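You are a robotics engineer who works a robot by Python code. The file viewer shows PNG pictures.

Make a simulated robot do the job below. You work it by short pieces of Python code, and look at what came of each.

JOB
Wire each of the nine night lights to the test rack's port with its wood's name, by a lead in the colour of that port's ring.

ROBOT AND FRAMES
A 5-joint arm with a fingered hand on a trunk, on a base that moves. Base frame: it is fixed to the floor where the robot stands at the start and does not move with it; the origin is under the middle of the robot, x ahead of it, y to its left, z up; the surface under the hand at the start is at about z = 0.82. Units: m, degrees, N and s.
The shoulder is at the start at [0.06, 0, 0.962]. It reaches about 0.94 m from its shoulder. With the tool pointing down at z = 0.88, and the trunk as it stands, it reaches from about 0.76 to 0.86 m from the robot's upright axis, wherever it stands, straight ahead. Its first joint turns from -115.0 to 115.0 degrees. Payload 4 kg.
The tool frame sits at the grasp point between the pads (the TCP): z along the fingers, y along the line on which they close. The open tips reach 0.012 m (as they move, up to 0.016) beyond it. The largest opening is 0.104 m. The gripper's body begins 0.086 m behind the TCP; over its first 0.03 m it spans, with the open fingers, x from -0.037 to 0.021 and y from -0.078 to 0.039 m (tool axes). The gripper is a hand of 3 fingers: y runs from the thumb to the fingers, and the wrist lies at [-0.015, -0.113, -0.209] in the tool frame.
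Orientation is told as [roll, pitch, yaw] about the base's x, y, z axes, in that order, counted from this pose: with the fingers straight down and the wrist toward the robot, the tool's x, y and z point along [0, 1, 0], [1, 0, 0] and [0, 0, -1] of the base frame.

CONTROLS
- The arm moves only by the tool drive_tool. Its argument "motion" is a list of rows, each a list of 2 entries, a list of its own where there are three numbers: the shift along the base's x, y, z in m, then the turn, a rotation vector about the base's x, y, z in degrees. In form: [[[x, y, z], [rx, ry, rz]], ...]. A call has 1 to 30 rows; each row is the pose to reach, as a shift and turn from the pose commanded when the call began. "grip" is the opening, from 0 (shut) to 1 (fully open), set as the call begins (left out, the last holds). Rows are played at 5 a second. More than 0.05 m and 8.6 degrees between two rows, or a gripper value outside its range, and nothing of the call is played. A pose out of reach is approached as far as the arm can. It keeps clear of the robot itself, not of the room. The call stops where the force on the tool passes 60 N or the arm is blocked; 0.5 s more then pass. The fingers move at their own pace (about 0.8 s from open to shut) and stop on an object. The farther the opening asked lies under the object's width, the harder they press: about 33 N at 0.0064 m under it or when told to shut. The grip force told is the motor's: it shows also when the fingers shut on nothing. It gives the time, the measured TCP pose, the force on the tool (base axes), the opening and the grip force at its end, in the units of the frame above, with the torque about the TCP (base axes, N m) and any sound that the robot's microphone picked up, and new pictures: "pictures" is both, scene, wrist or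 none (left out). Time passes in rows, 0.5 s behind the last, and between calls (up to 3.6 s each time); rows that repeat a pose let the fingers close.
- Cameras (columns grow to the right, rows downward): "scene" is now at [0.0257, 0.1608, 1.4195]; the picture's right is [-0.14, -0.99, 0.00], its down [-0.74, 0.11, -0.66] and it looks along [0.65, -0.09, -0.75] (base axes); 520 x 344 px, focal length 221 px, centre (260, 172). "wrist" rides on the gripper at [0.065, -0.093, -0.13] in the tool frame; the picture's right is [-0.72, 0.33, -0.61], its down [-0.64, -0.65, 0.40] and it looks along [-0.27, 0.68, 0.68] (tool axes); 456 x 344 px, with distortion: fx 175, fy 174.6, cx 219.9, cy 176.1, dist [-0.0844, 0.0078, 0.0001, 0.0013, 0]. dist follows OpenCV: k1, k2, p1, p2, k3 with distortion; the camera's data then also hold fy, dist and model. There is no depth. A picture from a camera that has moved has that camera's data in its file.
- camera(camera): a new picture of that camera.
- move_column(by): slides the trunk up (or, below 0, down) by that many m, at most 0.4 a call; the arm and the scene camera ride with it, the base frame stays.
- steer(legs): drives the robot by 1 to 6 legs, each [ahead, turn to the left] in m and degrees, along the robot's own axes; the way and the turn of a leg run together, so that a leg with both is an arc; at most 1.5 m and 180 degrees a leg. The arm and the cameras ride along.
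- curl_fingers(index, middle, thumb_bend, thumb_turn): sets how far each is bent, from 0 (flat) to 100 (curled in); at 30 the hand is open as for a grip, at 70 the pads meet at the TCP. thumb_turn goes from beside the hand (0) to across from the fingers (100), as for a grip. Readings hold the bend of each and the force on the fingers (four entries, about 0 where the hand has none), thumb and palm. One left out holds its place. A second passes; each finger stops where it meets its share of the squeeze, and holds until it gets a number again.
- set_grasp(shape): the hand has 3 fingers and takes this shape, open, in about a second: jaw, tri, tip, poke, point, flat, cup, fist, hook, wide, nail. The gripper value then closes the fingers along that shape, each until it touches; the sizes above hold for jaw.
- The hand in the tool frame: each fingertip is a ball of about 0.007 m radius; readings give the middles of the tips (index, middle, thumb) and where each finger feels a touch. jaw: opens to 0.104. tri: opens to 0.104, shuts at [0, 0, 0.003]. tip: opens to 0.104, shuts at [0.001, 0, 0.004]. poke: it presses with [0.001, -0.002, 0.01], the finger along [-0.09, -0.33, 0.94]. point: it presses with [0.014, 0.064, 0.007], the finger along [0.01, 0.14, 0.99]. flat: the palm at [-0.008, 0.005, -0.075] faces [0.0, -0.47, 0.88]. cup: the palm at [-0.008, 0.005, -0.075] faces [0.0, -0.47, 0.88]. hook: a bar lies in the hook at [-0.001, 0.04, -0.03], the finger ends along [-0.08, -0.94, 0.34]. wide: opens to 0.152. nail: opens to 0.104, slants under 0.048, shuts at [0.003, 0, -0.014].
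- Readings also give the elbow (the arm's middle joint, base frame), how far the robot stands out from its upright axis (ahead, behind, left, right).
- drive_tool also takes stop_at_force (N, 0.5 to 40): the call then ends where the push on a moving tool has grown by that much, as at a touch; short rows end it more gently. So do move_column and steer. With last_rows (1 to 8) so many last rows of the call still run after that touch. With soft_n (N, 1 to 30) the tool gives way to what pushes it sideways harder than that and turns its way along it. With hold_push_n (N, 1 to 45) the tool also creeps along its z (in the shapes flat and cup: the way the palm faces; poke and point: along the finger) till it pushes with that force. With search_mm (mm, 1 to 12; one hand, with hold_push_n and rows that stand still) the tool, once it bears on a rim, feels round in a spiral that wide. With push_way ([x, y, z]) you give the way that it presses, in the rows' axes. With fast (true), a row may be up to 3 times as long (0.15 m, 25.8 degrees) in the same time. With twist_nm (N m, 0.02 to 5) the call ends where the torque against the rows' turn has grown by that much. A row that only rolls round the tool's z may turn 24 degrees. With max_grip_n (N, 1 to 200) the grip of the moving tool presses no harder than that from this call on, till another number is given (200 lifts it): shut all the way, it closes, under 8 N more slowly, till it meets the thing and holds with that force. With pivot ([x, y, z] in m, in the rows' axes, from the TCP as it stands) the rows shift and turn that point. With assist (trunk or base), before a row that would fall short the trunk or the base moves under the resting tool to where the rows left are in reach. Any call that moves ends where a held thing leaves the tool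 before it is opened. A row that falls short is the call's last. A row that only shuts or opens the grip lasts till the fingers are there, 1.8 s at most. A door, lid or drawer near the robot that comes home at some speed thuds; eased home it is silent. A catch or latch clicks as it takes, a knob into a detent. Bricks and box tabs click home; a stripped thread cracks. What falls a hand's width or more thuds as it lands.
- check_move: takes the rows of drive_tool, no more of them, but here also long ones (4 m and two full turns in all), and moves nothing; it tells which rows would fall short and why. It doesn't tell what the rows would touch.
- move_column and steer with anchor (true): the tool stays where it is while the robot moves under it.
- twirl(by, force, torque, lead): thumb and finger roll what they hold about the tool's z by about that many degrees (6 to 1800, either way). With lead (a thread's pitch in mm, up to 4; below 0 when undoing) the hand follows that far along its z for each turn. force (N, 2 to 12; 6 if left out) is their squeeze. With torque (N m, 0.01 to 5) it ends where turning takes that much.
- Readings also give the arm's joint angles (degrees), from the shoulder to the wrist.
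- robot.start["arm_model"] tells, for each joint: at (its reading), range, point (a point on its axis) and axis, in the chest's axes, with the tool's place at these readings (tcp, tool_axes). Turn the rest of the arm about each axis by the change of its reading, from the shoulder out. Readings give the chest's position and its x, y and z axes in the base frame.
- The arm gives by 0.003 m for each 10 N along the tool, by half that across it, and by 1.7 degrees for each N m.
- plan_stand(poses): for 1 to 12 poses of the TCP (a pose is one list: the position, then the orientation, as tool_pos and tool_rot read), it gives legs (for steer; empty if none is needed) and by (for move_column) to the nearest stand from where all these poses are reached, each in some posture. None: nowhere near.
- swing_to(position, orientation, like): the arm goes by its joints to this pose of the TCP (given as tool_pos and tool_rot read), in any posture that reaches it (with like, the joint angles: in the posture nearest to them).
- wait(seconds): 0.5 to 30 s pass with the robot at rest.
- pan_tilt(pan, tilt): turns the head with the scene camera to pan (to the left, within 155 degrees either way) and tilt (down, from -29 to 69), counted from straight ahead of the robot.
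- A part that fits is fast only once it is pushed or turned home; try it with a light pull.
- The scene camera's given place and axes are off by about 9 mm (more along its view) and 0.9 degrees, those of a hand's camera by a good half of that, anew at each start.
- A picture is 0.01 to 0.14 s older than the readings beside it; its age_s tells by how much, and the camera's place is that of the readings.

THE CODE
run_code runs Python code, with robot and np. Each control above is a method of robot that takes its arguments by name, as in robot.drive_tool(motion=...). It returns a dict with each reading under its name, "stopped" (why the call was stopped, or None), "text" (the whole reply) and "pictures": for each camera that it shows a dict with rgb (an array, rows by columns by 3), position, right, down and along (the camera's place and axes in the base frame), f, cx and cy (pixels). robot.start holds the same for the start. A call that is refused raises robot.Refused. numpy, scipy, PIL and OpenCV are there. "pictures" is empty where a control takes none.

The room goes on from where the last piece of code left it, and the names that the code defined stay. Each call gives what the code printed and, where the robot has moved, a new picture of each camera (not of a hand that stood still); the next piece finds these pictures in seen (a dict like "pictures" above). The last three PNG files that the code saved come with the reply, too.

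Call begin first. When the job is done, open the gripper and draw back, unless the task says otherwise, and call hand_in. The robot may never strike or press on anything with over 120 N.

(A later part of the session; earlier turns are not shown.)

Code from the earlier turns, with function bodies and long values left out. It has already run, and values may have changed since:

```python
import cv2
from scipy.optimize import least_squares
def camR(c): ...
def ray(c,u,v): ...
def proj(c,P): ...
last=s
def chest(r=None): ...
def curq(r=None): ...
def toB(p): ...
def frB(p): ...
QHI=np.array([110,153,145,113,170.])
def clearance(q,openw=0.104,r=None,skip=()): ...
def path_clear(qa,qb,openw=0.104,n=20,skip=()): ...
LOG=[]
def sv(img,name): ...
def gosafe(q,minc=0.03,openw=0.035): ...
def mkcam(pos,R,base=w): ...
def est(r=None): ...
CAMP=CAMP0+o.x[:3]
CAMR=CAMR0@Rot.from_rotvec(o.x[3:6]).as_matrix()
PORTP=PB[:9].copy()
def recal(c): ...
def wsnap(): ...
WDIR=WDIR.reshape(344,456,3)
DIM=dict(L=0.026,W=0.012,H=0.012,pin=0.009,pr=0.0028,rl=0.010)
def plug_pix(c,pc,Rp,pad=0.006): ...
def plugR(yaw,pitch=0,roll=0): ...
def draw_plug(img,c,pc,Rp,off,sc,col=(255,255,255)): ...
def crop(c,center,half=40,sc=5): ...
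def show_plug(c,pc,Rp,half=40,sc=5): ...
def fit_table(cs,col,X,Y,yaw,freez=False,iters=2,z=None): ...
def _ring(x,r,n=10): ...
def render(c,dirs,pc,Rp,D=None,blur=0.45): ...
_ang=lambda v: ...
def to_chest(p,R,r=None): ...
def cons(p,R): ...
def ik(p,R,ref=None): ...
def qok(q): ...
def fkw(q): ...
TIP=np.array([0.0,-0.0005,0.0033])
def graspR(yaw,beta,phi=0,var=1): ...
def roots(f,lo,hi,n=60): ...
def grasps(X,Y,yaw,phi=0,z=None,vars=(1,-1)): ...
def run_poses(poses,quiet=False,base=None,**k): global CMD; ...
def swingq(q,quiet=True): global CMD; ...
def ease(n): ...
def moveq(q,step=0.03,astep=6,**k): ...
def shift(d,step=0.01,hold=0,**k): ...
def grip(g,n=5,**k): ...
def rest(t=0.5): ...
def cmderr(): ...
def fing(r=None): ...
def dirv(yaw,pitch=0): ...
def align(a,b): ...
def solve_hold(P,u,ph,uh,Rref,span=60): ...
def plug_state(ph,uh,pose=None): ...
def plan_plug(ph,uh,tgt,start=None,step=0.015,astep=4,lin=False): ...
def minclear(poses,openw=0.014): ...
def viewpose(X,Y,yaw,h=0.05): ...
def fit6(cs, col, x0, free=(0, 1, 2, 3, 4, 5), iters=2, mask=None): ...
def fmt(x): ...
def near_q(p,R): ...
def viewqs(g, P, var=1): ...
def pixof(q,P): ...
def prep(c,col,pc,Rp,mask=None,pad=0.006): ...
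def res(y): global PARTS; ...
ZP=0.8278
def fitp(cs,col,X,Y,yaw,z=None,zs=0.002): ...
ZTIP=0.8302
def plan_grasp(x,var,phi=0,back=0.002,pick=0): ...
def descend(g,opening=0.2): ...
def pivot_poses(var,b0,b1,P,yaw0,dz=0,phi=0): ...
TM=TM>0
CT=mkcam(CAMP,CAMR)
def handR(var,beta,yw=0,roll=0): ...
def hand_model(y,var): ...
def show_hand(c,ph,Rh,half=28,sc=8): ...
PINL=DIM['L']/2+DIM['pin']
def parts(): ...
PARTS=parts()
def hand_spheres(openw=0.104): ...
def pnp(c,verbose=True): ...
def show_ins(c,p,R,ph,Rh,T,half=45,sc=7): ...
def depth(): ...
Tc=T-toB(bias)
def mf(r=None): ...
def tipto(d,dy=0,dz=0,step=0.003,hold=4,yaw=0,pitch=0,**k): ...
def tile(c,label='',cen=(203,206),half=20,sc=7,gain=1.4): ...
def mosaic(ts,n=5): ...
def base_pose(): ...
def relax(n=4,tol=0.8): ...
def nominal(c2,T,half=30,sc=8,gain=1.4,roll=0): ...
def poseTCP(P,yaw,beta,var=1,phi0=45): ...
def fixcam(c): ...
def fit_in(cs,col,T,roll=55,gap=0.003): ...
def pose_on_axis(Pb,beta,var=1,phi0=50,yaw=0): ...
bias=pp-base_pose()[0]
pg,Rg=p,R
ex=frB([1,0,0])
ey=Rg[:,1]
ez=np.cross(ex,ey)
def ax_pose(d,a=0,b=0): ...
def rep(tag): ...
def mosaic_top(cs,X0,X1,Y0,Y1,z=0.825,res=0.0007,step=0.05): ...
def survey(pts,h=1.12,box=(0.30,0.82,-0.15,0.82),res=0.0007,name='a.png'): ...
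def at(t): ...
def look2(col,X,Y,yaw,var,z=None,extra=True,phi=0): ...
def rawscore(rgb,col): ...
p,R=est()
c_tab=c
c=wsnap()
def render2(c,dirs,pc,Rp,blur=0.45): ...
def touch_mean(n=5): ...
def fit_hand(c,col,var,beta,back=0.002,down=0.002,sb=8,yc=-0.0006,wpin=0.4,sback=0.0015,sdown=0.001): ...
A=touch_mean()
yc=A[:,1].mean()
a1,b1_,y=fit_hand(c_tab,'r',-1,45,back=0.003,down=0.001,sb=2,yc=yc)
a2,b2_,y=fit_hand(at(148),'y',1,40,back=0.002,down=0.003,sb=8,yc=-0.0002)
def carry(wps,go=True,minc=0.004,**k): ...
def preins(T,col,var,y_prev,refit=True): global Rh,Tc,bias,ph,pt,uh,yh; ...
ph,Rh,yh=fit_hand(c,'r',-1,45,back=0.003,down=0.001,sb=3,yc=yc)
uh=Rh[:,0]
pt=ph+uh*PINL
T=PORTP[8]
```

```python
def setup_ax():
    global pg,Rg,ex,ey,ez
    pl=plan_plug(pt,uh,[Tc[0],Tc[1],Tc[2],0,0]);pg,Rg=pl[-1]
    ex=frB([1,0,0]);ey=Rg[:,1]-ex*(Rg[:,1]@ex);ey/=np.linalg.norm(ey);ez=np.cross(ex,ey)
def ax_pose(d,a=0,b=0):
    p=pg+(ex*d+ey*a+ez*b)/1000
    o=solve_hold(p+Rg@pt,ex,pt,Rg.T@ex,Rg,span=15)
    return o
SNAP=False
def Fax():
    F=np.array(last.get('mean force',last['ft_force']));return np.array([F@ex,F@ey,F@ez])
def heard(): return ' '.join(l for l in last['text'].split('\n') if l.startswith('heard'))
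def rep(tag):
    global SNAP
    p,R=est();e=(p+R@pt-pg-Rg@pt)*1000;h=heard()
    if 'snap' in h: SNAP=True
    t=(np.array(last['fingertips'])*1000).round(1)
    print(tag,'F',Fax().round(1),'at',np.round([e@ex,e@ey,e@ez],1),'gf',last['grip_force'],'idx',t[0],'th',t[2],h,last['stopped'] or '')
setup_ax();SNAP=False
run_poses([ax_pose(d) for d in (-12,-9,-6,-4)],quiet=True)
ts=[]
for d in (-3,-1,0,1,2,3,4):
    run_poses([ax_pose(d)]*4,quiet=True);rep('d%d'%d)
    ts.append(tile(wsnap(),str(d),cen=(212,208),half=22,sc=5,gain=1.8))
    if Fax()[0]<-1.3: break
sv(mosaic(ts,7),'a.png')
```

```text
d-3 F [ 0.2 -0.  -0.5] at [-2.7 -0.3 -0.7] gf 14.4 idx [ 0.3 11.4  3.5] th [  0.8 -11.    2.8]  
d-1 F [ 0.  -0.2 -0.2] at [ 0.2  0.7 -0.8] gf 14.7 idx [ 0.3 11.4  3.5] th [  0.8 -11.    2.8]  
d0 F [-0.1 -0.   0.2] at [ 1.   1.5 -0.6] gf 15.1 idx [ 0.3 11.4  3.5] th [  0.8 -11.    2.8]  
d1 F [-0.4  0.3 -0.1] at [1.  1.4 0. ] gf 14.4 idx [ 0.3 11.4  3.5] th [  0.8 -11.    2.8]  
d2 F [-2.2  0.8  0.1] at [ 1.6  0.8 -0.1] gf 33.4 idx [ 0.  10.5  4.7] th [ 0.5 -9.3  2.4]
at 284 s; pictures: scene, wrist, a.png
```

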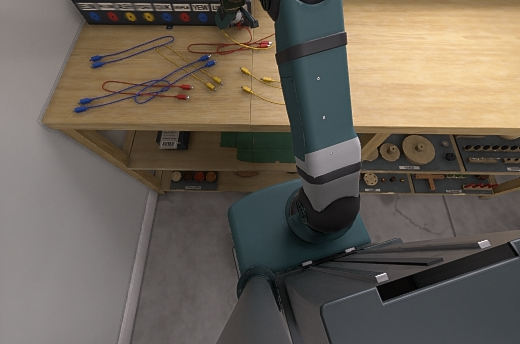

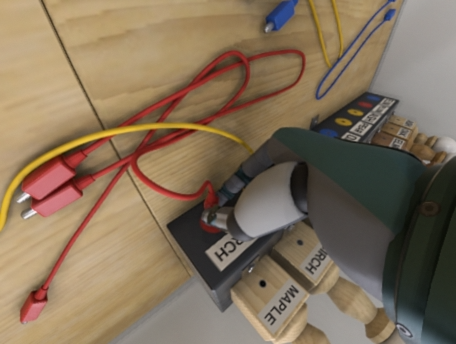

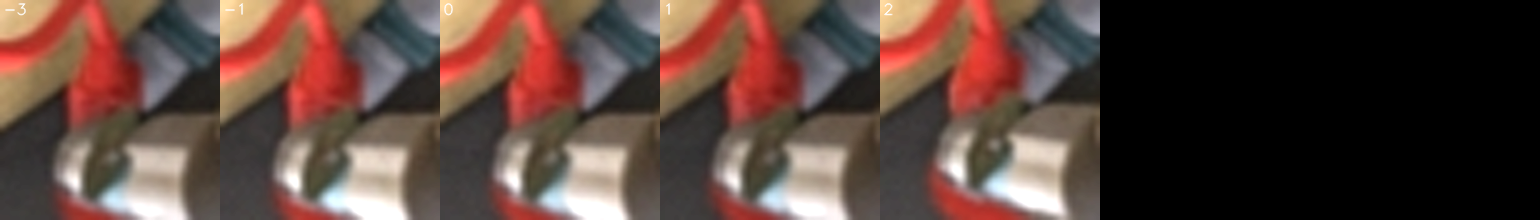

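```python
def wiggle(d,r,a0=0,b0=0,turns=1,n=8,d1=None,hold=4):
    ts_=np.linspace(0,2*np.pi*turns,n*turns+1);ds=np.linspace(d,d if d1 is None else d1,len(ts_))
    return run_poses([ax_pose(dd,a0+r*np.cos(t),b0+r*np.sin(t)) for t,dd in zip(ts_,ds)]+[ax_pose(ds[-1],a0,b0)]*hold,quiet=True)
ts=[]
for d,r_ in ((2,1.0),(2,2.0),(3,1.5),(4,1.5)):
    wiggle(d,r_);rep('wig d%d r%.1f'%(d,r_))
    ts.append(tile(wsnap(),str(d),cen=(212,208),half=22,sc=5,gain=1.8))
    if Fax()[0]<-3.5: break
sv(mosaic(ts,4),'a.png')
```

```text
wig d2 r1.0 F [-1.2  0.2 -0.1] at [ 1.2  0.5 -1.5] gf 20.0 idx [2.6 6.3 4.1] th [-10.7  -7.7   1.1]  
t 288.6 pos [0.7553, 0.0178, 0.8573] rot [-46.8, 31.1, 72.6] F [-0.9, 0.0, -0.2] w 0.0029 gf 24.9 q [ -4.5  37.8  84.8  18.7 -95.2] stopped stopped in row 1: the held thing left the tool; the commanded pose is now the measured one
wig d2 r2.0 F [-0.9 -0.1 -0.3] at [ 2.8  0.6 -0.8] gf 24.9 idx [  5.7 -17.9  -6.9] th [-4.7  9.9 -5.9]  stopped in row 1: the held thing left the tool; the commanded pose is now the measured one
wig d3 r1.5 F [-0.3  0.2 -0.1] at [ 3.   0.5 -0.2] gf 32.9 idx [ 3.2 -6.5  1.4] th [-6.5  2.4  0. ]  
wig d4 r1.5 F [ 0.3  0.2 -0.5] at [4.8 0.  0.6] gf 33.3 idx [ 3.2 -6.5  1.4] th [-6.5  2.4  0. ]
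at 295 s; pictures: scene, wrist, a.png
```

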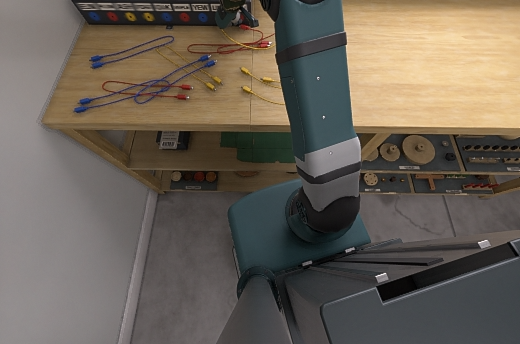

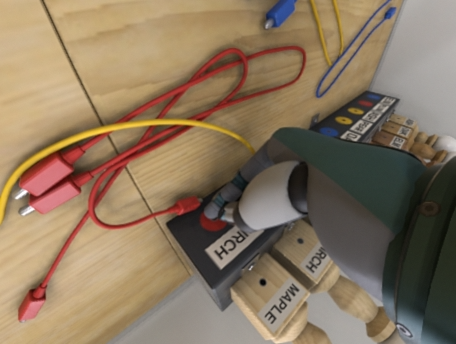

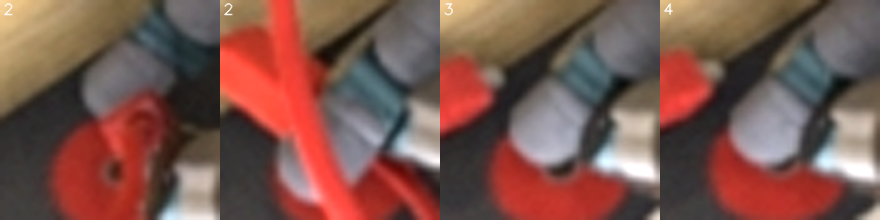

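```python
CMD=None
shift([-0.012,0,0.008],step=0.005,quiet=True)
grip(0.2,n=5,quiet=True,max_grip_n=14);fing()
shift([-0.02,0,0.05],step=0.012,quiet=True);rest();c=wsnap()
sc_=survey([(0.63,0.20)],h=1.07,box=(0.42,0.80,-0.02,0.46),res=0.0005)
```

```text
w 0.0179 gf 0.1 ff [0.1, 0.1, 0.0, 0.0, 0.1, 0.0] tips [-0.0004, 0.0169, 0.0048] [0.0, -0.0178, 0.003] touch None F [ 0.8 -0.4  0.2]
at 304 s; pictures: scene, wrist, a.png
```

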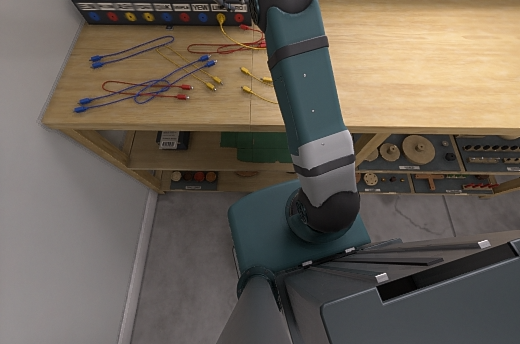

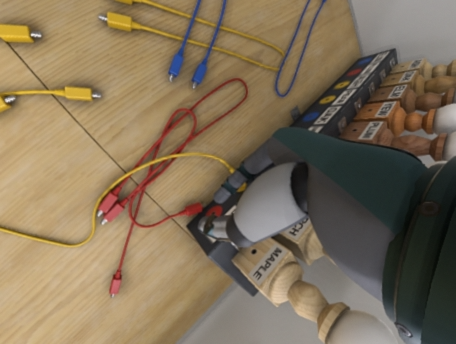

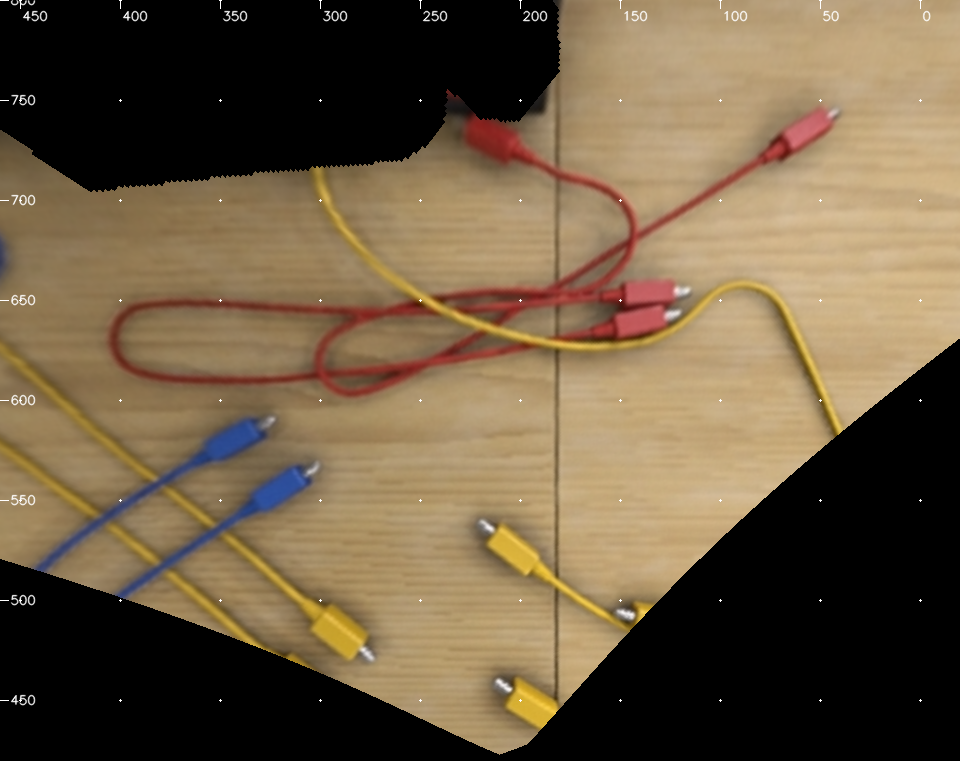

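```python
def look2(col,X,Y,yaw,var,z=None,phi=0,minc=0.012,beta=None,half=45):
    if beta is None:
        g=[g for g in grasps(X,Y,yaw,phi,z=ZTIP,vars=(var,)) if g['ok']][0]
    else:
        P,R,phi=poseTCP([X,Y,0.833],yaw,beta,var);g=dict(p=P,R=R)
    cs=[];R=g['R']
    for d in (-R[:,0]*0.04-R[:,1]*0.035+np.array([0,0,0.055]),-R[:,0]*0.035+R[:,1]*0.04+np.array([0,0,0.045])):
        p=g['p']+d;p[2]=max(p[2],g['p'][2]+0.04)
        for k in range(30):
            q=ik(p,R)
            if qok(q) and min(clearance(q,0.022).values())>minc: break
            if q is not None and q[2]>QHI[2]: p=p+np.array([0,0,0.003])+0.005*(p-chest()[0])*[1,1,0]/0.5
            else: p=p+frB([-0.005,0,0.002])
        gosafe(q,minc=0.02,openw=0.022);rest();cs.append(wsnap())
    x,e=fitp(cs,col,X,Y,yaw,z);print(fmt(x),'rms %.3f'%e)
    sv(np.hstack([show_plug(c,frB(x[:3]),plugR(*x[3:]),half,4) for c in cs]),'a.png')
    return x,cs
x,cs=look2('r',0.729,0.212,65,1)
```

```text
0.7257 0.2139 0.8312 yaw 59.9 pitch 3.8 roll 20.9 rms 0.155
at 313 s; pictures: scene, wrist, a.png
```

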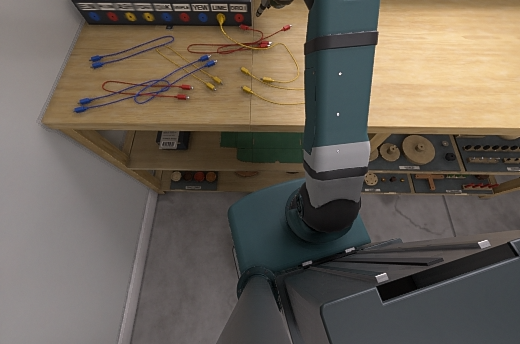

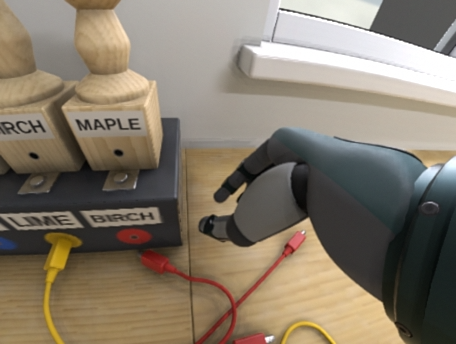

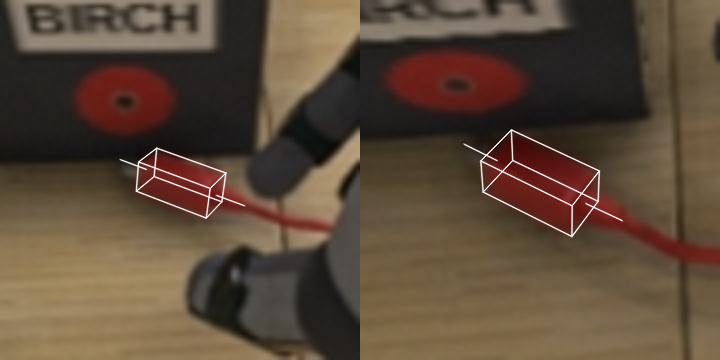

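```python
def plan_grasp(x,var,phi=0,back=0.002,pick=0,side=0,dz=0):
    yaw=np.degrees(x[3]);X=x[0]-back*np.cos(x[3])-side*np.sin(x[3]);Y=x[1]-back*np.sin(x[3])+side*np.cos(x[3])
    gs=[g for g in grasps(X,Y,yaw,phi,z=ZTIP+dz+abs(np.sin(np.radians(phi)))*0.016,vars=(var,)) if g['ok']]
    g=gs[pick];g.update(X=X,Y=Y,yaw=yaw,x=x);print('grasp beta %.1f'%g['beta'],g['q'].round(1),{k:round(v,3) for k,v in clearance(g['q'],0.02).items()});return g
g=plan_grasp(x,1,back=0.019)
descend(g,opening=0.16)
grip(0.0,n=7,max_grip_n=10,quiet=True);fing()
t1=tile(wsnap(),cen=(205,205),half=35,sc=5,gain=1.3)
p,R=base_pose();moveq(ik(p+frB([-0.032,-0.008,0.002]),R),step=0.006,quiet=True);fing()
grip(0.2,n=4,quiet=True)
shift([0,0,0.03],quiet=True)
x,cs=look2('r',x[0]-0.032,x[1]-0.008,60,1);sv(t1,'b.png')
```

```text
grasp beta 42.9 [  4.5  35.5 102.7 -12.4  57.1] {'table': 0.002, 'left': 0.573, 'back': 0.169, 'rack': 0.006, 'lamps': 0.058, 'sill': 0.158}
t 318.9 pos [0.7417, -0.0152, 0.8323] rot [42.8, 0.0, -46.6] F [-0.1, -0.1, 0.2] w 0.0153 gf 0.0 q [  4.5  35.9 102.3 -12.4  57. ] stopped stopped in row 5: the force on the tool changed by as much as was asked; the commanded pose now lies on the row's line, as far along as the tool got
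tips at [0.7167 0.1983 0.829 ] target 0.7162 0.1975
  w 0.0153 gf 0.0 ff [0.0, 0.0, 0.1, 0.1, 0.7, 0.0] tips [-0.0002, 0.0147, 0.0037] [0.0004, -0.0157, 0.0026] touch [None, None, [-0.005, -0.0182, 0.0116]] F [-0.1 -0.1  0.2] 
  w 0.0 gf 5.4 ff [5.3, 0.0, 0.0, 0.1, 4.9, 0.0] tips [0.0008, 0.0054, 0.0054] [0.0005, -0.0078, 0.0036] touch [[0.0002, 0.0022, 0.0071], None, [-0.0015, -0.0027, 0.0065]] F [-0.1 -0.8  1.4] 
  w 0.0 gf 5.7 ff [0.0, 0.1, 0.0, 0.0, 0.0, 0.1] tips [0.0033, 0.0008, 0.0037] [-0.0024, -0.0029, 0.003] touch None F [-0.4  0.9 -0.1] 
0.7125 0.2169 0.8290 yaw 127.8 pitch 2.9 roll 1.6 rms 0.159
at 329 s; pictures: scene, wrist, a.png, b.png
```

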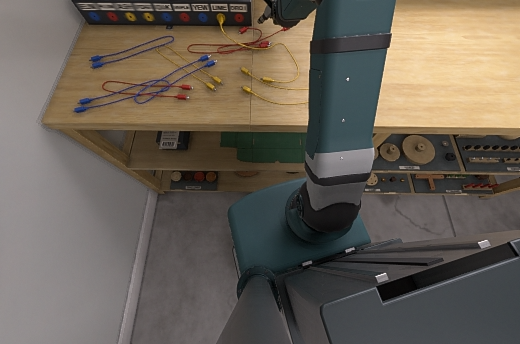

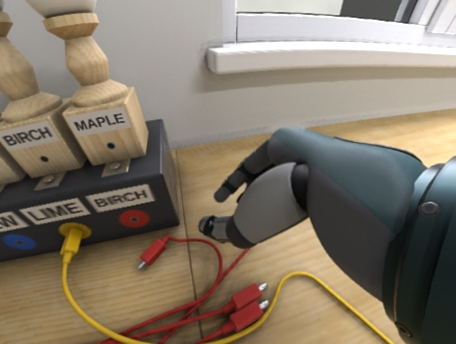

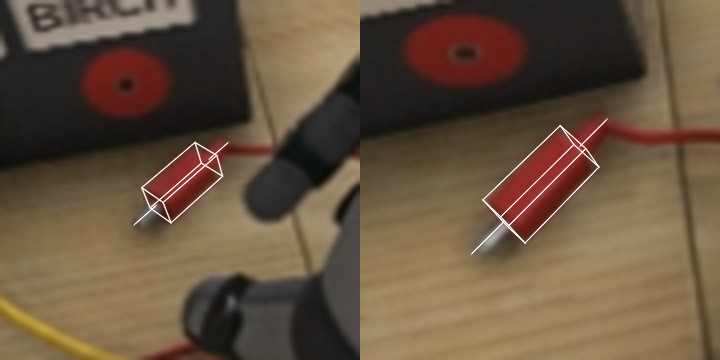

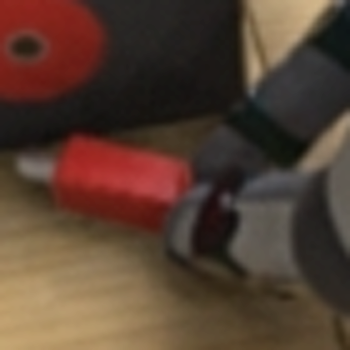

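```python
def pivot_poses(var,b0,b1,P,yaw0,P1=None,dz=0.0004,phi=0):
    out=[];P1=P if P1 is None else P1
    n=int(np.ceil(max(abs(b1-b0)/3.5,np.linalg.norm(P1-P)/0.008,1)));yw=yaw0
    for k,be in enumerate(np.linspace(b0,b1,n+1)[1:]):
        Pk=P+(P1-P)*(k+1)/n+np.array([0,0,dz*min(1,(k+1)/2)])
        f=lambda y:(lambda R:cons(Pk-R@TIP,R))(graspR(y,be,phi,var))
        yw=min(roots(f,yw-15,yw+15,8),key=lambda y:abs(y-yw));R=graspR(yw,be,phi,var);out.append((Pk-R@TIP,R))
    return out,yw
x,e=fitp(cs,'r',x[0],x[1],128);print(fmt(x),e)
g=plan_grasp(x,1,back=0.002)
pp,yw=pivot_poses(1,g['beta'],45,g['p']+g['R']@TIP,g['yaw'],P1=frB([0.698,0.213,ZTIP]));print(yw,minclear(pp))
qh=ik(g['p']+[0,0,0.025],g['R']);print(path_clear(curq(),qh,0.02),clearance(qh,0.02))
```

```text
0.7121 0.2169 0.8294 yaw 128.8 pitch 1.5 roll 1.3 0.16665762385452532
grasp beta -17.4 [ -0.7  39.1  84.   16.6 -27.4] {'table': 0.001, 'left': 0.525, 'back': 0.171, 'rack': 0.007, 'lamps': 0.037, 'sill': 0.186}
60.45518654604076 {'table': 0.002, 'left': 0.527, 'back': 0.159, 'rack': -0.004, 'lamps': 0.024, 'sill': 0.152}
{'table': 0.019, 'left': 0.525, 'back': 0.158, 'rack': -0.008, 'lamps': 0.026, 'sill': 0.137} {'table': 0.026405062203465397, 'left': 0.5252631069586678, 'back': 0.17090026272911885, 'rack': 0.007619476254678967, 'lamps': 0.036500262729118785, 'sill': 0.1842485065871351}
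at 329 s; pictures: none, as the robot has not moved
```

```python
shift([-0.03,0,0.02],quiet=True)
descend(g)
grip(0.0,n=7,max_grip_n=5,quiet=True);fing()
t0=tile(wsnap(),cen=(208,208),half=32,sc=5,gain=1.2)
p,R=base_pose()
pp,yw=pivot_poses(1,g['beta'],g['beta'],p+R@TIP,g['yaw'],P1=frB([0.688,0.217,(p+R@TIP)[2]]))
pp2,yw=pivot_poses(1,g['beta'],45,pp[-1][0]+pp[-1][1]@TIP,yw,dz=0);pp+=pp2;print(yw,minclear(pp))
run_poses(pp,stop_at_force=8);fing();rest()
t1=tile(wsnap(),cen=(208,208),half=32,sc=5,gain=1.2)
grip(0.16,n=5,quiet=True);fing();c=wsnap();t2=tile(c,cen=(208,208),half=32,sc=5,gain=1.2)
sv(np.hstack([t0,t1,t2]),'a.png')
```

```text
tips at [0.7095 0.2164 0.8299] target 0.7134 0.2154
  w 0.0221 gf 0.1 ff [0.0, 14.5, 0.0, 0.0, 0.0, 0.1] tips [-0.0001, 0.0175, 0.0041] [0.0, -0.019, 0.0035] touch [None, [-0.016, 0.0383, -0.029], None] F [-14.    0.5   4.1] 
  w 0.0083 gf 4.8 ff [8.6, 0.0, 0.0, 0.0, 5.4, 0.0] tips [0.0011, 0.0089, 0.0042] [0.0, -0.0135, 0.0027] touch [[0.0013, 0.0073, 0.0072], None, [0.0007, -0.0075, 0.0032]] F [-1.6  1.2  2.8] 
60.907578795960454 {'table': -0.0, 'left': 0.524, 'back': 0.177, 'rack': 0.012, 'lamps': 0.043, 'sill': 0.17}
t 344.3 pos [0.7191, 0.0111, 0.8322] rot [44.9, 0.0, -45.4] F [1.8, -0.8, 1.5] w 0.0081 gf 3.2 q [  2.4  33.5 108.2 -17.2  58.9] stopped None
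  w 0.0081 gf 3.2 ff [4.7, 0.1, 0.1, 0.1, 4.7, 0.0] tips [0.001, 0.0098, 0.0042] [0.0, -0.0135, 0.0027] touch [[0.0004, 0.0046, 0.0047], None, [-0.0009, -0.0081, 0.0037]] F [ 2.  -0.3  1.5] 
  w 0.0151 gf 0.1 ff [0.1, 0.1, 0.0, 0.1, 0.1, 0.0] tips [0.0005, 0.0137, 0.0044] [0.0009, -0.0175, 0.0035] touch None F [-0.4  0.1 -0.6]
at 347 s; pictures: scene, wrist, a.png
```

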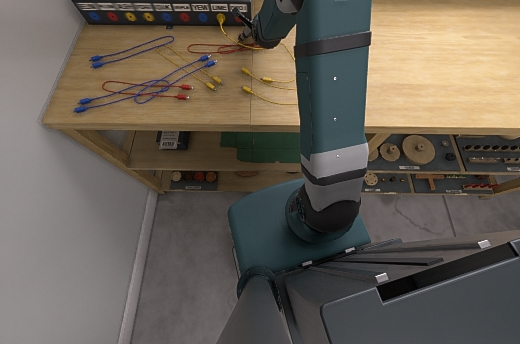

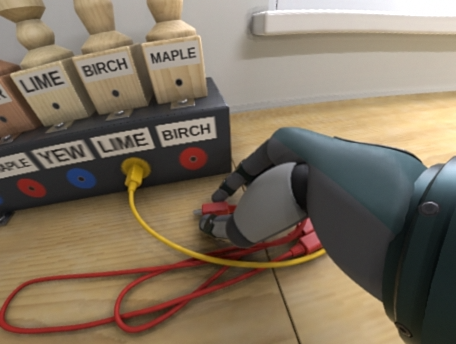

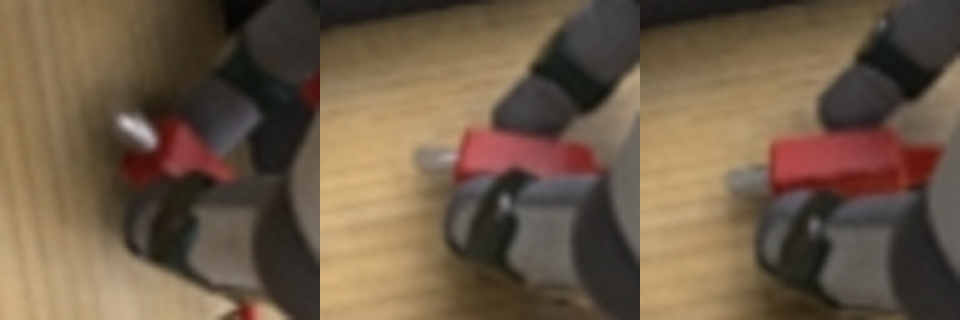

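```python
def hand_spheres(openw=0.104):
    d=max(0,openw/2-0.006)
    S=[(0.001,0.0115+d,0.0036,0.007),(0.003,0.023+d*.8,-0.015,0.008),(0.007,0.032+d*.5,-0.040,0.011),(0.012,0.027,-0.082,0.013),
       (-0.014,0.027,-0.082,0.013),(-0.014,0.030,-0.035,0.011),(-0.011,0.006,-0.032,0.009),
       (0.001,-0.0115-d,0.003,0.008),(0,-0.025-d*.8,-0.02,0.009),(0,-0.038-d*.5,-0.05,0.014),(0,-0.045,-0.085,0.022),
       (-0.008,0.008,-0.098,0.03),(-0.008,-0.045,-0.11,0.032),(-0.015,-0.0714,-0.1533,0.045),(-0.015,-0.113,-0.209,0.055),(0.062,-0.093,-0.13,0.022)]
    return np.array(S)
def descend(g,opening=0.2):
    qh=ik(g['p']+[0,0,0.025],g['R'])
    if min(path_clear(curq(),qh,0.02).values())>0.012: moveq(qh,quiet=True,grip=opening)
    else: gosafe(qh,minc=0.015,openw=0.022);grip(opening,n=3,quiet=True)
    r=run_poses([(g['p']+[0,0,h],g['R']) for h in (0.02,0.015,0.01,0.006,0.004,0.002,0.0,-0.001,-0.002)],stop_at_force=2.5,quiet=True)
    p,R=est();P=toB(p+R@TIP);print('tips at',P,'target',round(g['X'],4),round(g['Y'],4));fing()
    return P[2]
grip(0.0,n=8,max_grip_n=14,quiet=True);fing()
A=touch_mean(4);c=wsnap();p,R=est()
Pt=toB(p+R@TIP);print(Pt)
ph,Rh,yh=fit_hand(c,'r',1,45,back=0.001,down=Pt[2]-ZP+0.0003,sb=0.5,yc=A[:,1].mean(),sdown=0.0005,sback=0.003)
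t1=show_hand(c,ph,Rh,24,9)
shift([0,0,0.035],step=0.007,quiet=True);A=touch_mean(4);c=wsnap()
ph2,Rh2,yh2=fit_hand(c,'r',1,yh[3],back=yh[0],down=yh[2],sb=2,yc=A[:,1].mean(),sdown=0.0005,sback=0.001)
sv(np.hstack([t1,show_hand(c,ph2,Rh2,24,9)]),'a.png')
```

```text
w 0.009 gf 6.2 ff [5.2, 0.0, 0.0, 0.0, 5.6, 0.0] tips [0.0003, 0.0094, 0.0042] [0.0003, -0.0134, 0.0032] touch [[0.0001, 0.0037, 0.0037], None, [0.0011, -0.0088, 0.0043]] F [ 0.1 -0.5  0.8] 
touch mm [[0.1, 3.8, 2.7], [0.5, -8.9, 3.8]]
[0.6874 0.2176 0.8286]
in hand: back -0.8 y -2.8 down 1.5 beta 45.2 yaw 3.3 roll 0.3 rms 0.111 pin tip [15.6 -4.1 20.1]
touch mm [[-0.1, 4.5, 3.5], [0.9, -7.9, 2.9]]
in hand: back -0.2 y -2.1 down 2.3 beta 47.8 yaw 2.2 roll 0.3 rms 0.103 pin tip [14.6 -3.  21.7]
at 354 s; pictures: scene, wrist, a.png
```

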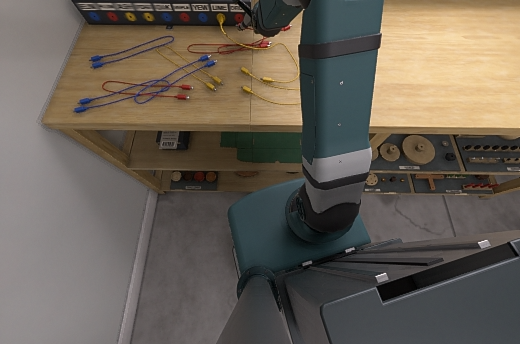

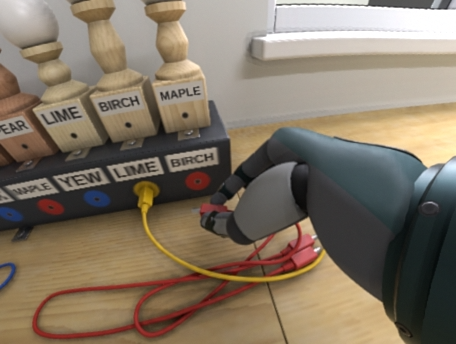

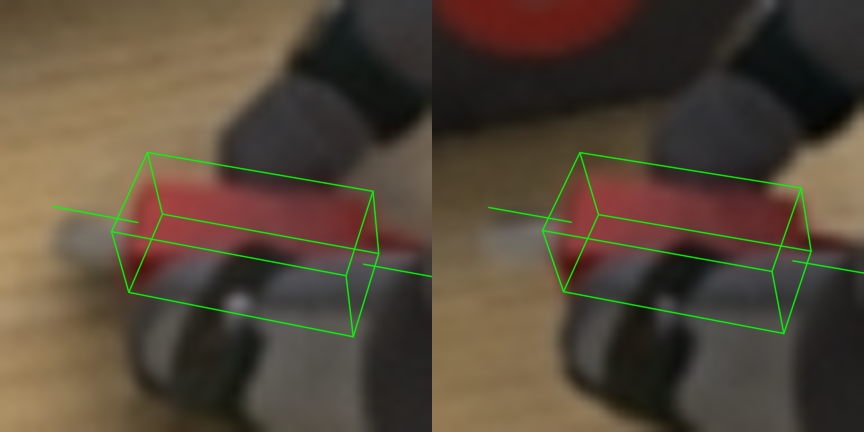

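```python
raw=rawscore(c['rgb'],'r')
print(np.asarray(c['rgb'])[198:218,204]);print(raw[198:218,204].round(2))
ct=dict(CT,rgb=c['rgb']);m=np.zeros((344,456),bool);m[184:232,186:234]=True
S,Pn=render2(ct,WDIR[m],ph2,Rh2)
ims=[np.clip(raw[m]/0.35,0,1),S,TM[m]*1.0]
sv(cv2.resize((np.hstack([i.reshape(48,48) for i in ims])*255).astype(np.uint8),None,fx=8,fy=8,interpolation=cv2.INTER_NEAREST),'a.png')
print(proj(CT,ph2),WDIR[208,210],ray(CT,210,208)[1]@camR(CT))
```

```text
[[ 69  58  41]
 [ 76  64  45]
 [ 75  61  41]
 [ 80  63  43]
 [ 92  65  46]
 [116  70  56]
 [137  68  61]
 [145  62  60]
 [147  61  60]
 [146  60  61]
 [144  60  61]
 [143  61  62]
 [140  61  62]
 [129  60  60]
 [ 95  44  45]
 [ 83  51  53]
 [ 75  60  61]
 [ 62  56  57]
 [ 59  57  57]
 [ 62  60  59]]
[0.   0.   0.01 0.03 0.08 0.17 0.26 0.32 0.33 0.34 0.33 0.32 0.32 0.29 0.25 0.17 0.08 0.03 0.01 0.01]
[[213.0057 210.3051]] [-0.0558  0.18    0.9821] [-0.0558  0.18    0.9821]
at 354 s; pictures: a.png
```

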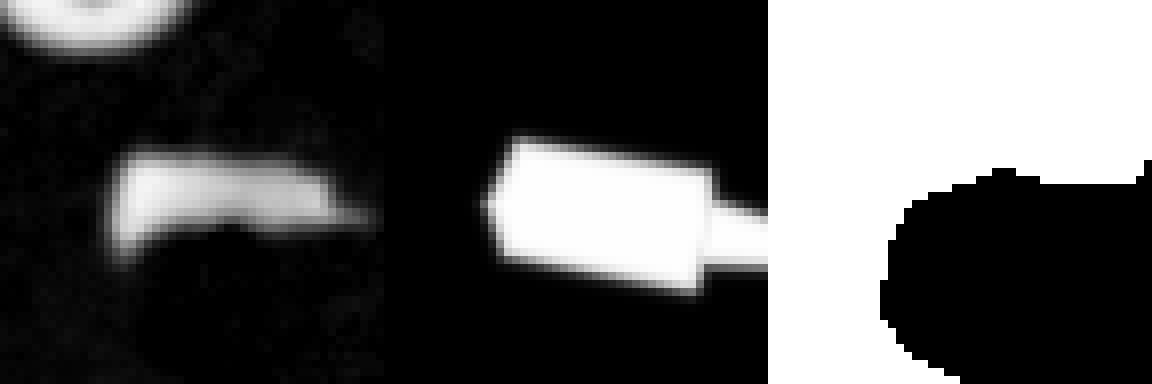

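```python
TMD=cv2.erode(TM.astype(np.uint8),np.ones((3,3),np.uint8))>0
def fit_hand(c,col,var,beta,back=0.002,down=0.002,sb=8,yc=-0.0006,wpin=0.4,sback=0.0015,sdown=0.001,syaw=4,yaw0=0,excl=None):
    ct=dict(CT,rgb=c['rgb']);y0=np.array([back,yc,down,beta,yaw0,0]);y=y0.copy()
    sig=np.array([sback,0.0003,sdown,sb,syaw,3.0])
    f=np.asarray(c['rgb']).astype(np.float32);sat=(f[...,0]-f[...,2])/(f[...,0]+f[...,2]+20);RAW=rawscore(c['rgb'],col)
    for it in range(3):
        ph,Rh=hand_model(y,var);pd=0.0105 if it==0 else 0.0088
        cs_=np.array([[a_,b_,c_] for a_ in(-0.020,0.027) for b_ in(-pd,pd) for c_ in(-pd,pd)])
        m=np.zeros((344,456),np.uint8);cv2.fillConvexPoly(m,cv2.convexHull(proj(ct,cs_@Rh.T+ph).astype(np.int32)),1);m=(m>0)
        if excl is not None: m&=~excl
        dirs=WDIR[m];raw=RAW[m];S,Pn=render2(ct,dirs,ph,Rh);tm=TMD[m]
        top=np.percentile(raw,94);lo=np.percentile(raw[tm],35)
        fg=np.percentile(raw[raw>lo+0.55*(top-lo)],35)
        wood=tm&(raw<lo+0.4*(top-lo))&(Pn<0.2)&(sat[m]>0.1)&(f[m][:,0]>50)
        bg=np.median(raw[wood]) if wood.sum()>20 else lo
        if col=='b': bg=max(bg,np.percentile(raw[tm&(raw<lo+0.45*(top-lo))],70))
        D=np.clip(((raw-bg)/(fg-bg)-0.2)/0.6,0,1);wt=tm|(D>0.8)
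        tip=ph+Rh[:,0]*0.019;uvt=proj(ct,tip)[0];vv,uu=np.nonzero(m);nearp=(np.hypot(uu-uvt[0],vv-uvt[1])<9)&(D<0.1)&(S<0.3)&tm
        sw=np.median(sat[m][wood]) if wood.sum()>20 else 0.2
        DP=np.clip((sw*0.85-sat[m])/(sw*0.55),0,1)
        def res(yy):
            S,Pn=render2(ct,dirs,*hand_model(yy,var),blur=0.8 if it==0 else 0.4)
            return np.r_[(S-D)*wt,(Pn-DP)*nearp*(wpin if var==1 else 0),(yy-y0)/sig*0.8]
        o=least_squares(res,y,x_scale=sig,max_nfev=25);y=o.x
    ph,Rh=hand_model(y,var)
    print('in hand: back %.1f y %.1f down %.1f beta %.1f yaw %.1f roll %.1f'%(*(y[:3]*1000),*y[3:]),'rms %.3f'%np.sqrt(np.mean(o.fun**2)),'pin tip',((ph+Rh[:,0]*PINL)*1000).round(1))
    return ph,Rh,y
ctab=LOG[-2]
ph,Rh,yh=fit_hand(ctab,'r',1,45,back=0.001,down=0.0011,sb=0.5,yc=-0.0025,sdown=0.0005,sback=0.003,syaw=10)
ph2,Rh2,yh2=fit_hand(c,'r',1,yh[3],back=yh[0],down=yh[2],sb=2,yc=A[:,1].mean(),sdown=0.0005,sback=0.001,yaw0=yh[4])
sv(np.hstack([show_hand(ctab,ph,Rh,24,9),show_hand(c,ph2,Rh2,24,9)]),'a.png')
```

```text
in hand: back -1.2 y -2.9 down 1.9 beta 45.0 yaw 10.8 roll -0.8 rms 0.055 pin tip [14.8 -7.2 19.9]
in hand: back -0.8 y -2.1 down 2.8 beta 45.0 yaw 9.9 roll -0.5 rms 0.056 pin tip [14.5 -6.1 20.8]
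at 354 s; pictures: a.png
```

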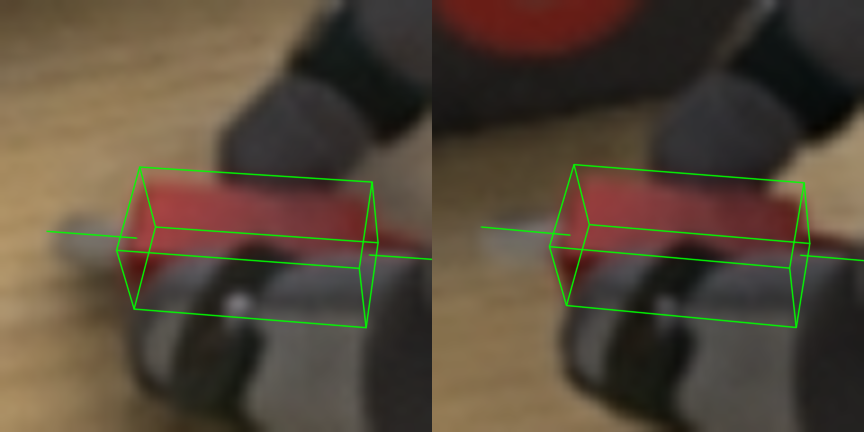

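```python
shift([0,0,-0.028],step=0.007,quiet=True)
shift([0,0,-0.0065],step=0.002,stop_at_force=2.5,quiet=True)
grip(0.0,n=4,max_grip_n=5,quiet=True);fing()
def hand_angles(var,R):
    u=np.cross([0,0,1.],R[:,1])*var;u/=np.linalg.norm(u);ub=toB(u)
    return np.degrees(np.arctan2(ub[1],ub[0])),np.degrees(np.arctan2(R[:,2]@u,-R[2,2]))
def rock(var,seq,P1=None):
    p,R=base_pose();yw,be=hand_angles(var,R);P=p+R@TIP;pp=[]
    for k,b1 in enumerate(seq):
        a_,yw=pivot_poses(var,be,b1,P,yw,P1=P1 if k==0 else None,dz=0);pp+=a_;be=b1
        P=pp[-1][0]+pp[-1][1]@TIP
    mc=minclear(pp);print('yaw %.1f'%yw,mc,ik(*pp[-1]).round(1))
    assert all(qok(ik(*o)) for o in pp) and min(v for k,v in mc.items() if k!='table')>0.002
    r=run_poses(pp,stop_at_force=8,quiet=True);fing();return yw
p,R=est();print(toB(p+R@TIP),hand_angles(1,R))
rock(1,[52,45])
grip(0.0,n=5,max_grip_n=14,quiet=True)
A=touch_mean(4);ctab=wsnap();p,R=est();Pt=toB(p+R@TIP);print(Pt)
ph,Rh,yh=fit_hand(ctab,'r',1,45,back=0.0,down=Pt[2]-ZP+0.0005,sb=2,yc=A[:,1].mean(),sdown=0.0007,sback=0.003,syaw=10)
sv(show_hand(ctab,ph,Rh,24,9),'a.png')
```

```text
w 0.012 gf 3.1 ff [2.2, 0.1, 0.1, 0.1, 2.0, 0.0] tips [0.0003, 0.0094, 0.0042] [0.0014, -0.0153, 0.0023] touch [[0.0002, 0.0051, 0.0031], None, [0.0011, -0.0077, 0.0032]] F [0.4 0.1 0.1] 
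[0.6886 0.2174 0.8287] (np.float64(60.964397715929046), np.float64(44.87495098920881))
yaw 60.9 {'table': 0.001, 'left': 0.56, 'back': 0.196, 'rack': 0.029, 'lamps': 0.072, 'sill': 0.188} [  2.4  33.3 108.3 -17.2  59. ]
  w 0.0117 gf 2.7 ff [2.2, 0.1, 0.1, 0.0, 2.2, 0.0] tips [0.0003, 0.0094, 0.0042] [0.0014, -0.0153, 0.0023] touch [[-0.0005, 0.0043, 0.0031], None, [0.0007, -0.0078, 0.0028]] F [-0.9 -0.6 -0.5] 
touch mm [[-0.0, 3.4, 3.9], [1.0, -8.0, 2.8]]
[0.6873 0.2171 0.8278]
in hand: back -1.5 y -2.7 down 1.9 beta 45.7 yaw 10.3 roll -0.7 rms 0.058 pin tip [14.4 -6.8 19.8]
at 362 s; pictures: scene, wrist, a.png
```

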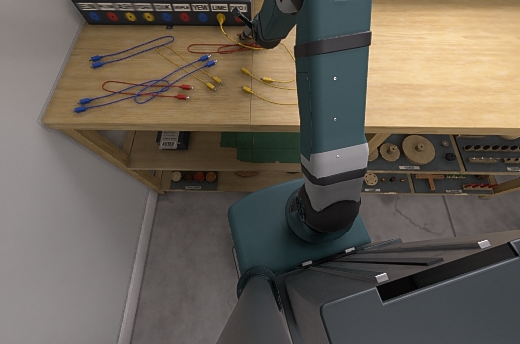

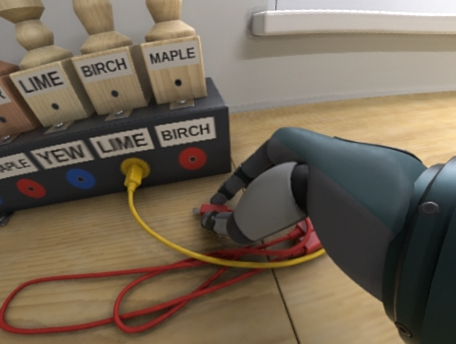

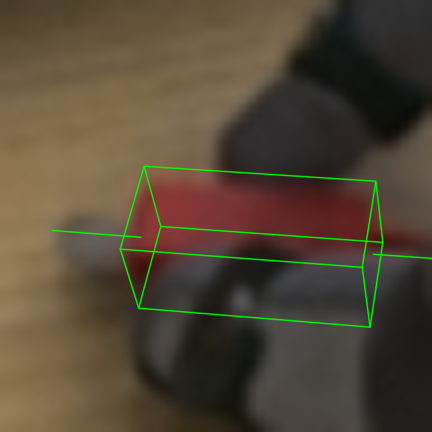

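```python
def preins(T,col,var,refit=True,sb=2.0):
    global ph,Rh,uh,pt,Tc,bias,yh
    A=touch_mean(4);c=wsnap()
    p,R,ob=pnp(c)
    if refit:
        ex_=np.zeros((344,456),np.uint8)
        if T[2]<0.88:
            cc=mkcam(p+R@CAMP,R@CAMR)
            ring=proj(cc,frB(np.array([T+[0,0.018*np.cos(t),0.018*np.sin(t)] for t in np.linspace(0,6.28,20)])))
            cv2.fillConvexPoly(ex_,cv2.convexHull(np.round(ring).astype(np.int32)),1)
        ph,Rh,yh=fit_hand(c,col,var,yh[3],back=yh[0],down=yh[2],sb=sb,yc=A[:,1].mean(),sback=0.001,sdown=0.0005,wpin=0.0,yaw0=yh[4],syaw=4,excl=ex_>0)
        uh=Rh[:,0];pt=ph+uh*PINL
    print('tip-target mm',((toB(p+R@pt)-T)*1000).round(1),'axis',toB(R@uh).round(3))
    bp=base_pose();bias=p+R@pt-(bp[0]+bp[1]@pt);Tc=T-toB(bias)
    return show_ins(c,p,R,ph,Rh,T,34,8)
grip(0.0,n=3,max_grip_n=11,quiet=True)
shift([0,0,0.035],step=0.007,quiet=True)
uh=Rh[:,0];pt=ph+uh*PINL;T=PORTP[8];print(plug_state(pt,uh))
carry([[T[0]-0.05,T[1],0.868,20,0],[T[0]-0.035,T[1],0.858,0,0],[T[0]-0.018,T[1],T[2],0,0]])
fing();sv(preins(T,'r',1),'a.png')
```

```text
[ 0.6931  0.2391  0.8626 71.169  -0.8558]
25 rows; end q [ -1.   34.   92.4  25.  149.5] {'table': 0.007, 'left': 0.559, 'back': 0.195, 'rack': 0.029, 'lamps': 0.064, 'sill': 0.18}
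t 370.0 pos [0.7351, 0.0177, 0.8521] rot [28.4, 59.1, -126.8] F [-0.1, 0.4, -0.4] w 0.0092 gf 5.4 q [ -1.1  34.2  92.3  24.8 149.5] stopped None
  w 0.0092 gf 5.4 ff [4.3, 0.0, 0.1, 0.1, 4.3, 0.1] tips [0.0003, 0.0094, 0.0042] [0.0006, -0.0146, 0.0033] touch [[0.0016, 0.0045, 0.0034], None, [0.0015, -0.0082, 0.0036]] F [-0.2  0.4 -0.4] 
touch mm [[0.9, 3.8, 3.0], [1.0, -7.7, 3.5]]
pnp [6, 16, 8, 17] shift mm [-0.0321 -1.3474 -1.0749] deg [-0.0106  0.0996  0.0338] res px 0.22
in hand: back -0.9 y -2.2 down 2.4 beta 45.8 yaw 10.4 roll -0.4 rms 0.035 pin tip [14.4 -6.4 20.6]
tip-target mm [-18.1  -0.5  -1.8] axis [1.    0.002 0.001]
at 372 s; pictures: scene, wrist, a.png
```

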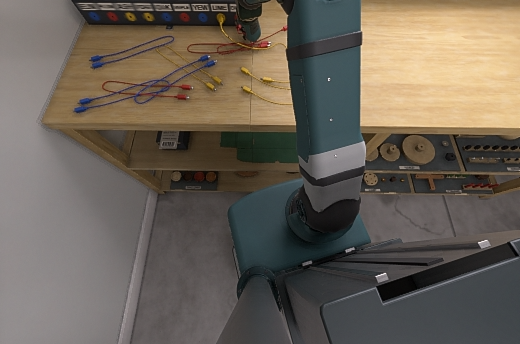

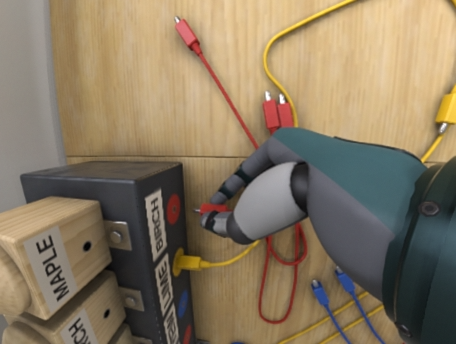

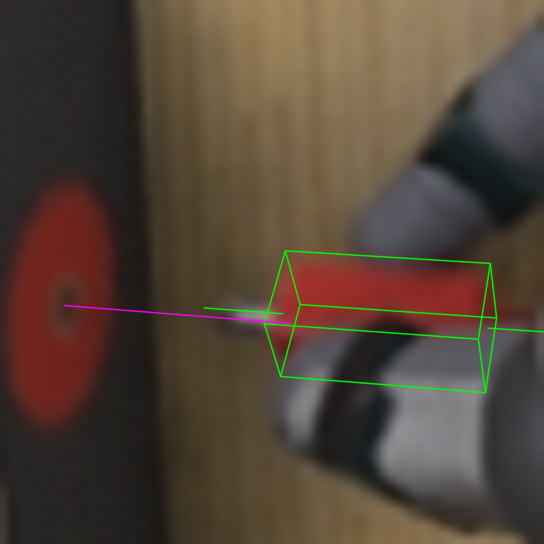

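```python
DIM.update(L=0.026,W=0.012,H=0.012,pin=0.010);PARTS=parts();PINL=0.023;ZP=0.828
t0=preins(T,'r',1)
setup_ax();SNAP=False
run_poses([ax_pose(d,0.4) for d in (-14,-11,-8,-6,-4)],quiet=True)
ts=[]
for d in (-3,-1,0,1,2,3,4,5):
    run_poses([ax_pose(d,0.4)]*4,quiet=True);rep('d%d'%d)
    ts.append(tile(wsnap(),str(d),cen=(200,210),half=17,sc=8,gain=1.8))
    if Fax()[0]<-1.0 or last['stopped']: break
sv(mosaic(ts,4),'a.png');sv(t0,'b.png')
```

```text
touch mm [[0.8, 4.4, 3.4], [1.0, -8.0, 3.2]]
pnp [6, 16, 8, 17] shift mm [-0.0582 -1.3707 -1.0721] deg [-0.0177  0.0952  0.028 ] res px 0.21
in hand: back -1.0 y -2.2 down 3.3 beta 45.9 yaw 10.0 roll -0.6 rms 0.047 pin tip [13.7 -6.2 21.2]
tip-target mm [-18.3   0.3  -2.3] axis [ 1.    -0.    -0.006]
d-3 F [-0.1 -0.1 -0.3] at [-3.3  0.9  0.5] gf 5.1 idx [0.3 9.4 4.2] th [  0.6 -14.6   3.3]  
d-1 F [ 0.1  0.1 -0.4] at [-1.1  1.2  0.7] gf 5.3 idx [0.3 9.4 4.2] th [  0.6 -14.6   3.3]  
d0 F [-0.  -0.3 -0.2] at [0.2 1.3 0.9] gf 5.7 idx [0.3 9.4 4.2] th [  0.6 -14.6   3.3]  
d1 F [-0.8 -0.1 -0.1] at [1.1 1.5 0.7] gf 4.8 idx [0.3 9.4 4.2] th [  0.6 -14.6   3.3]  
d2 F [-1.9 -0.3 -0.5] at [2.2 0.2 0.5] gf 4.6 idx [0.3 9.4 4.2] th [  0.6 -14.6   3.3]
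at 381 s; pictures: scene, wrist, a.png, b.png
```

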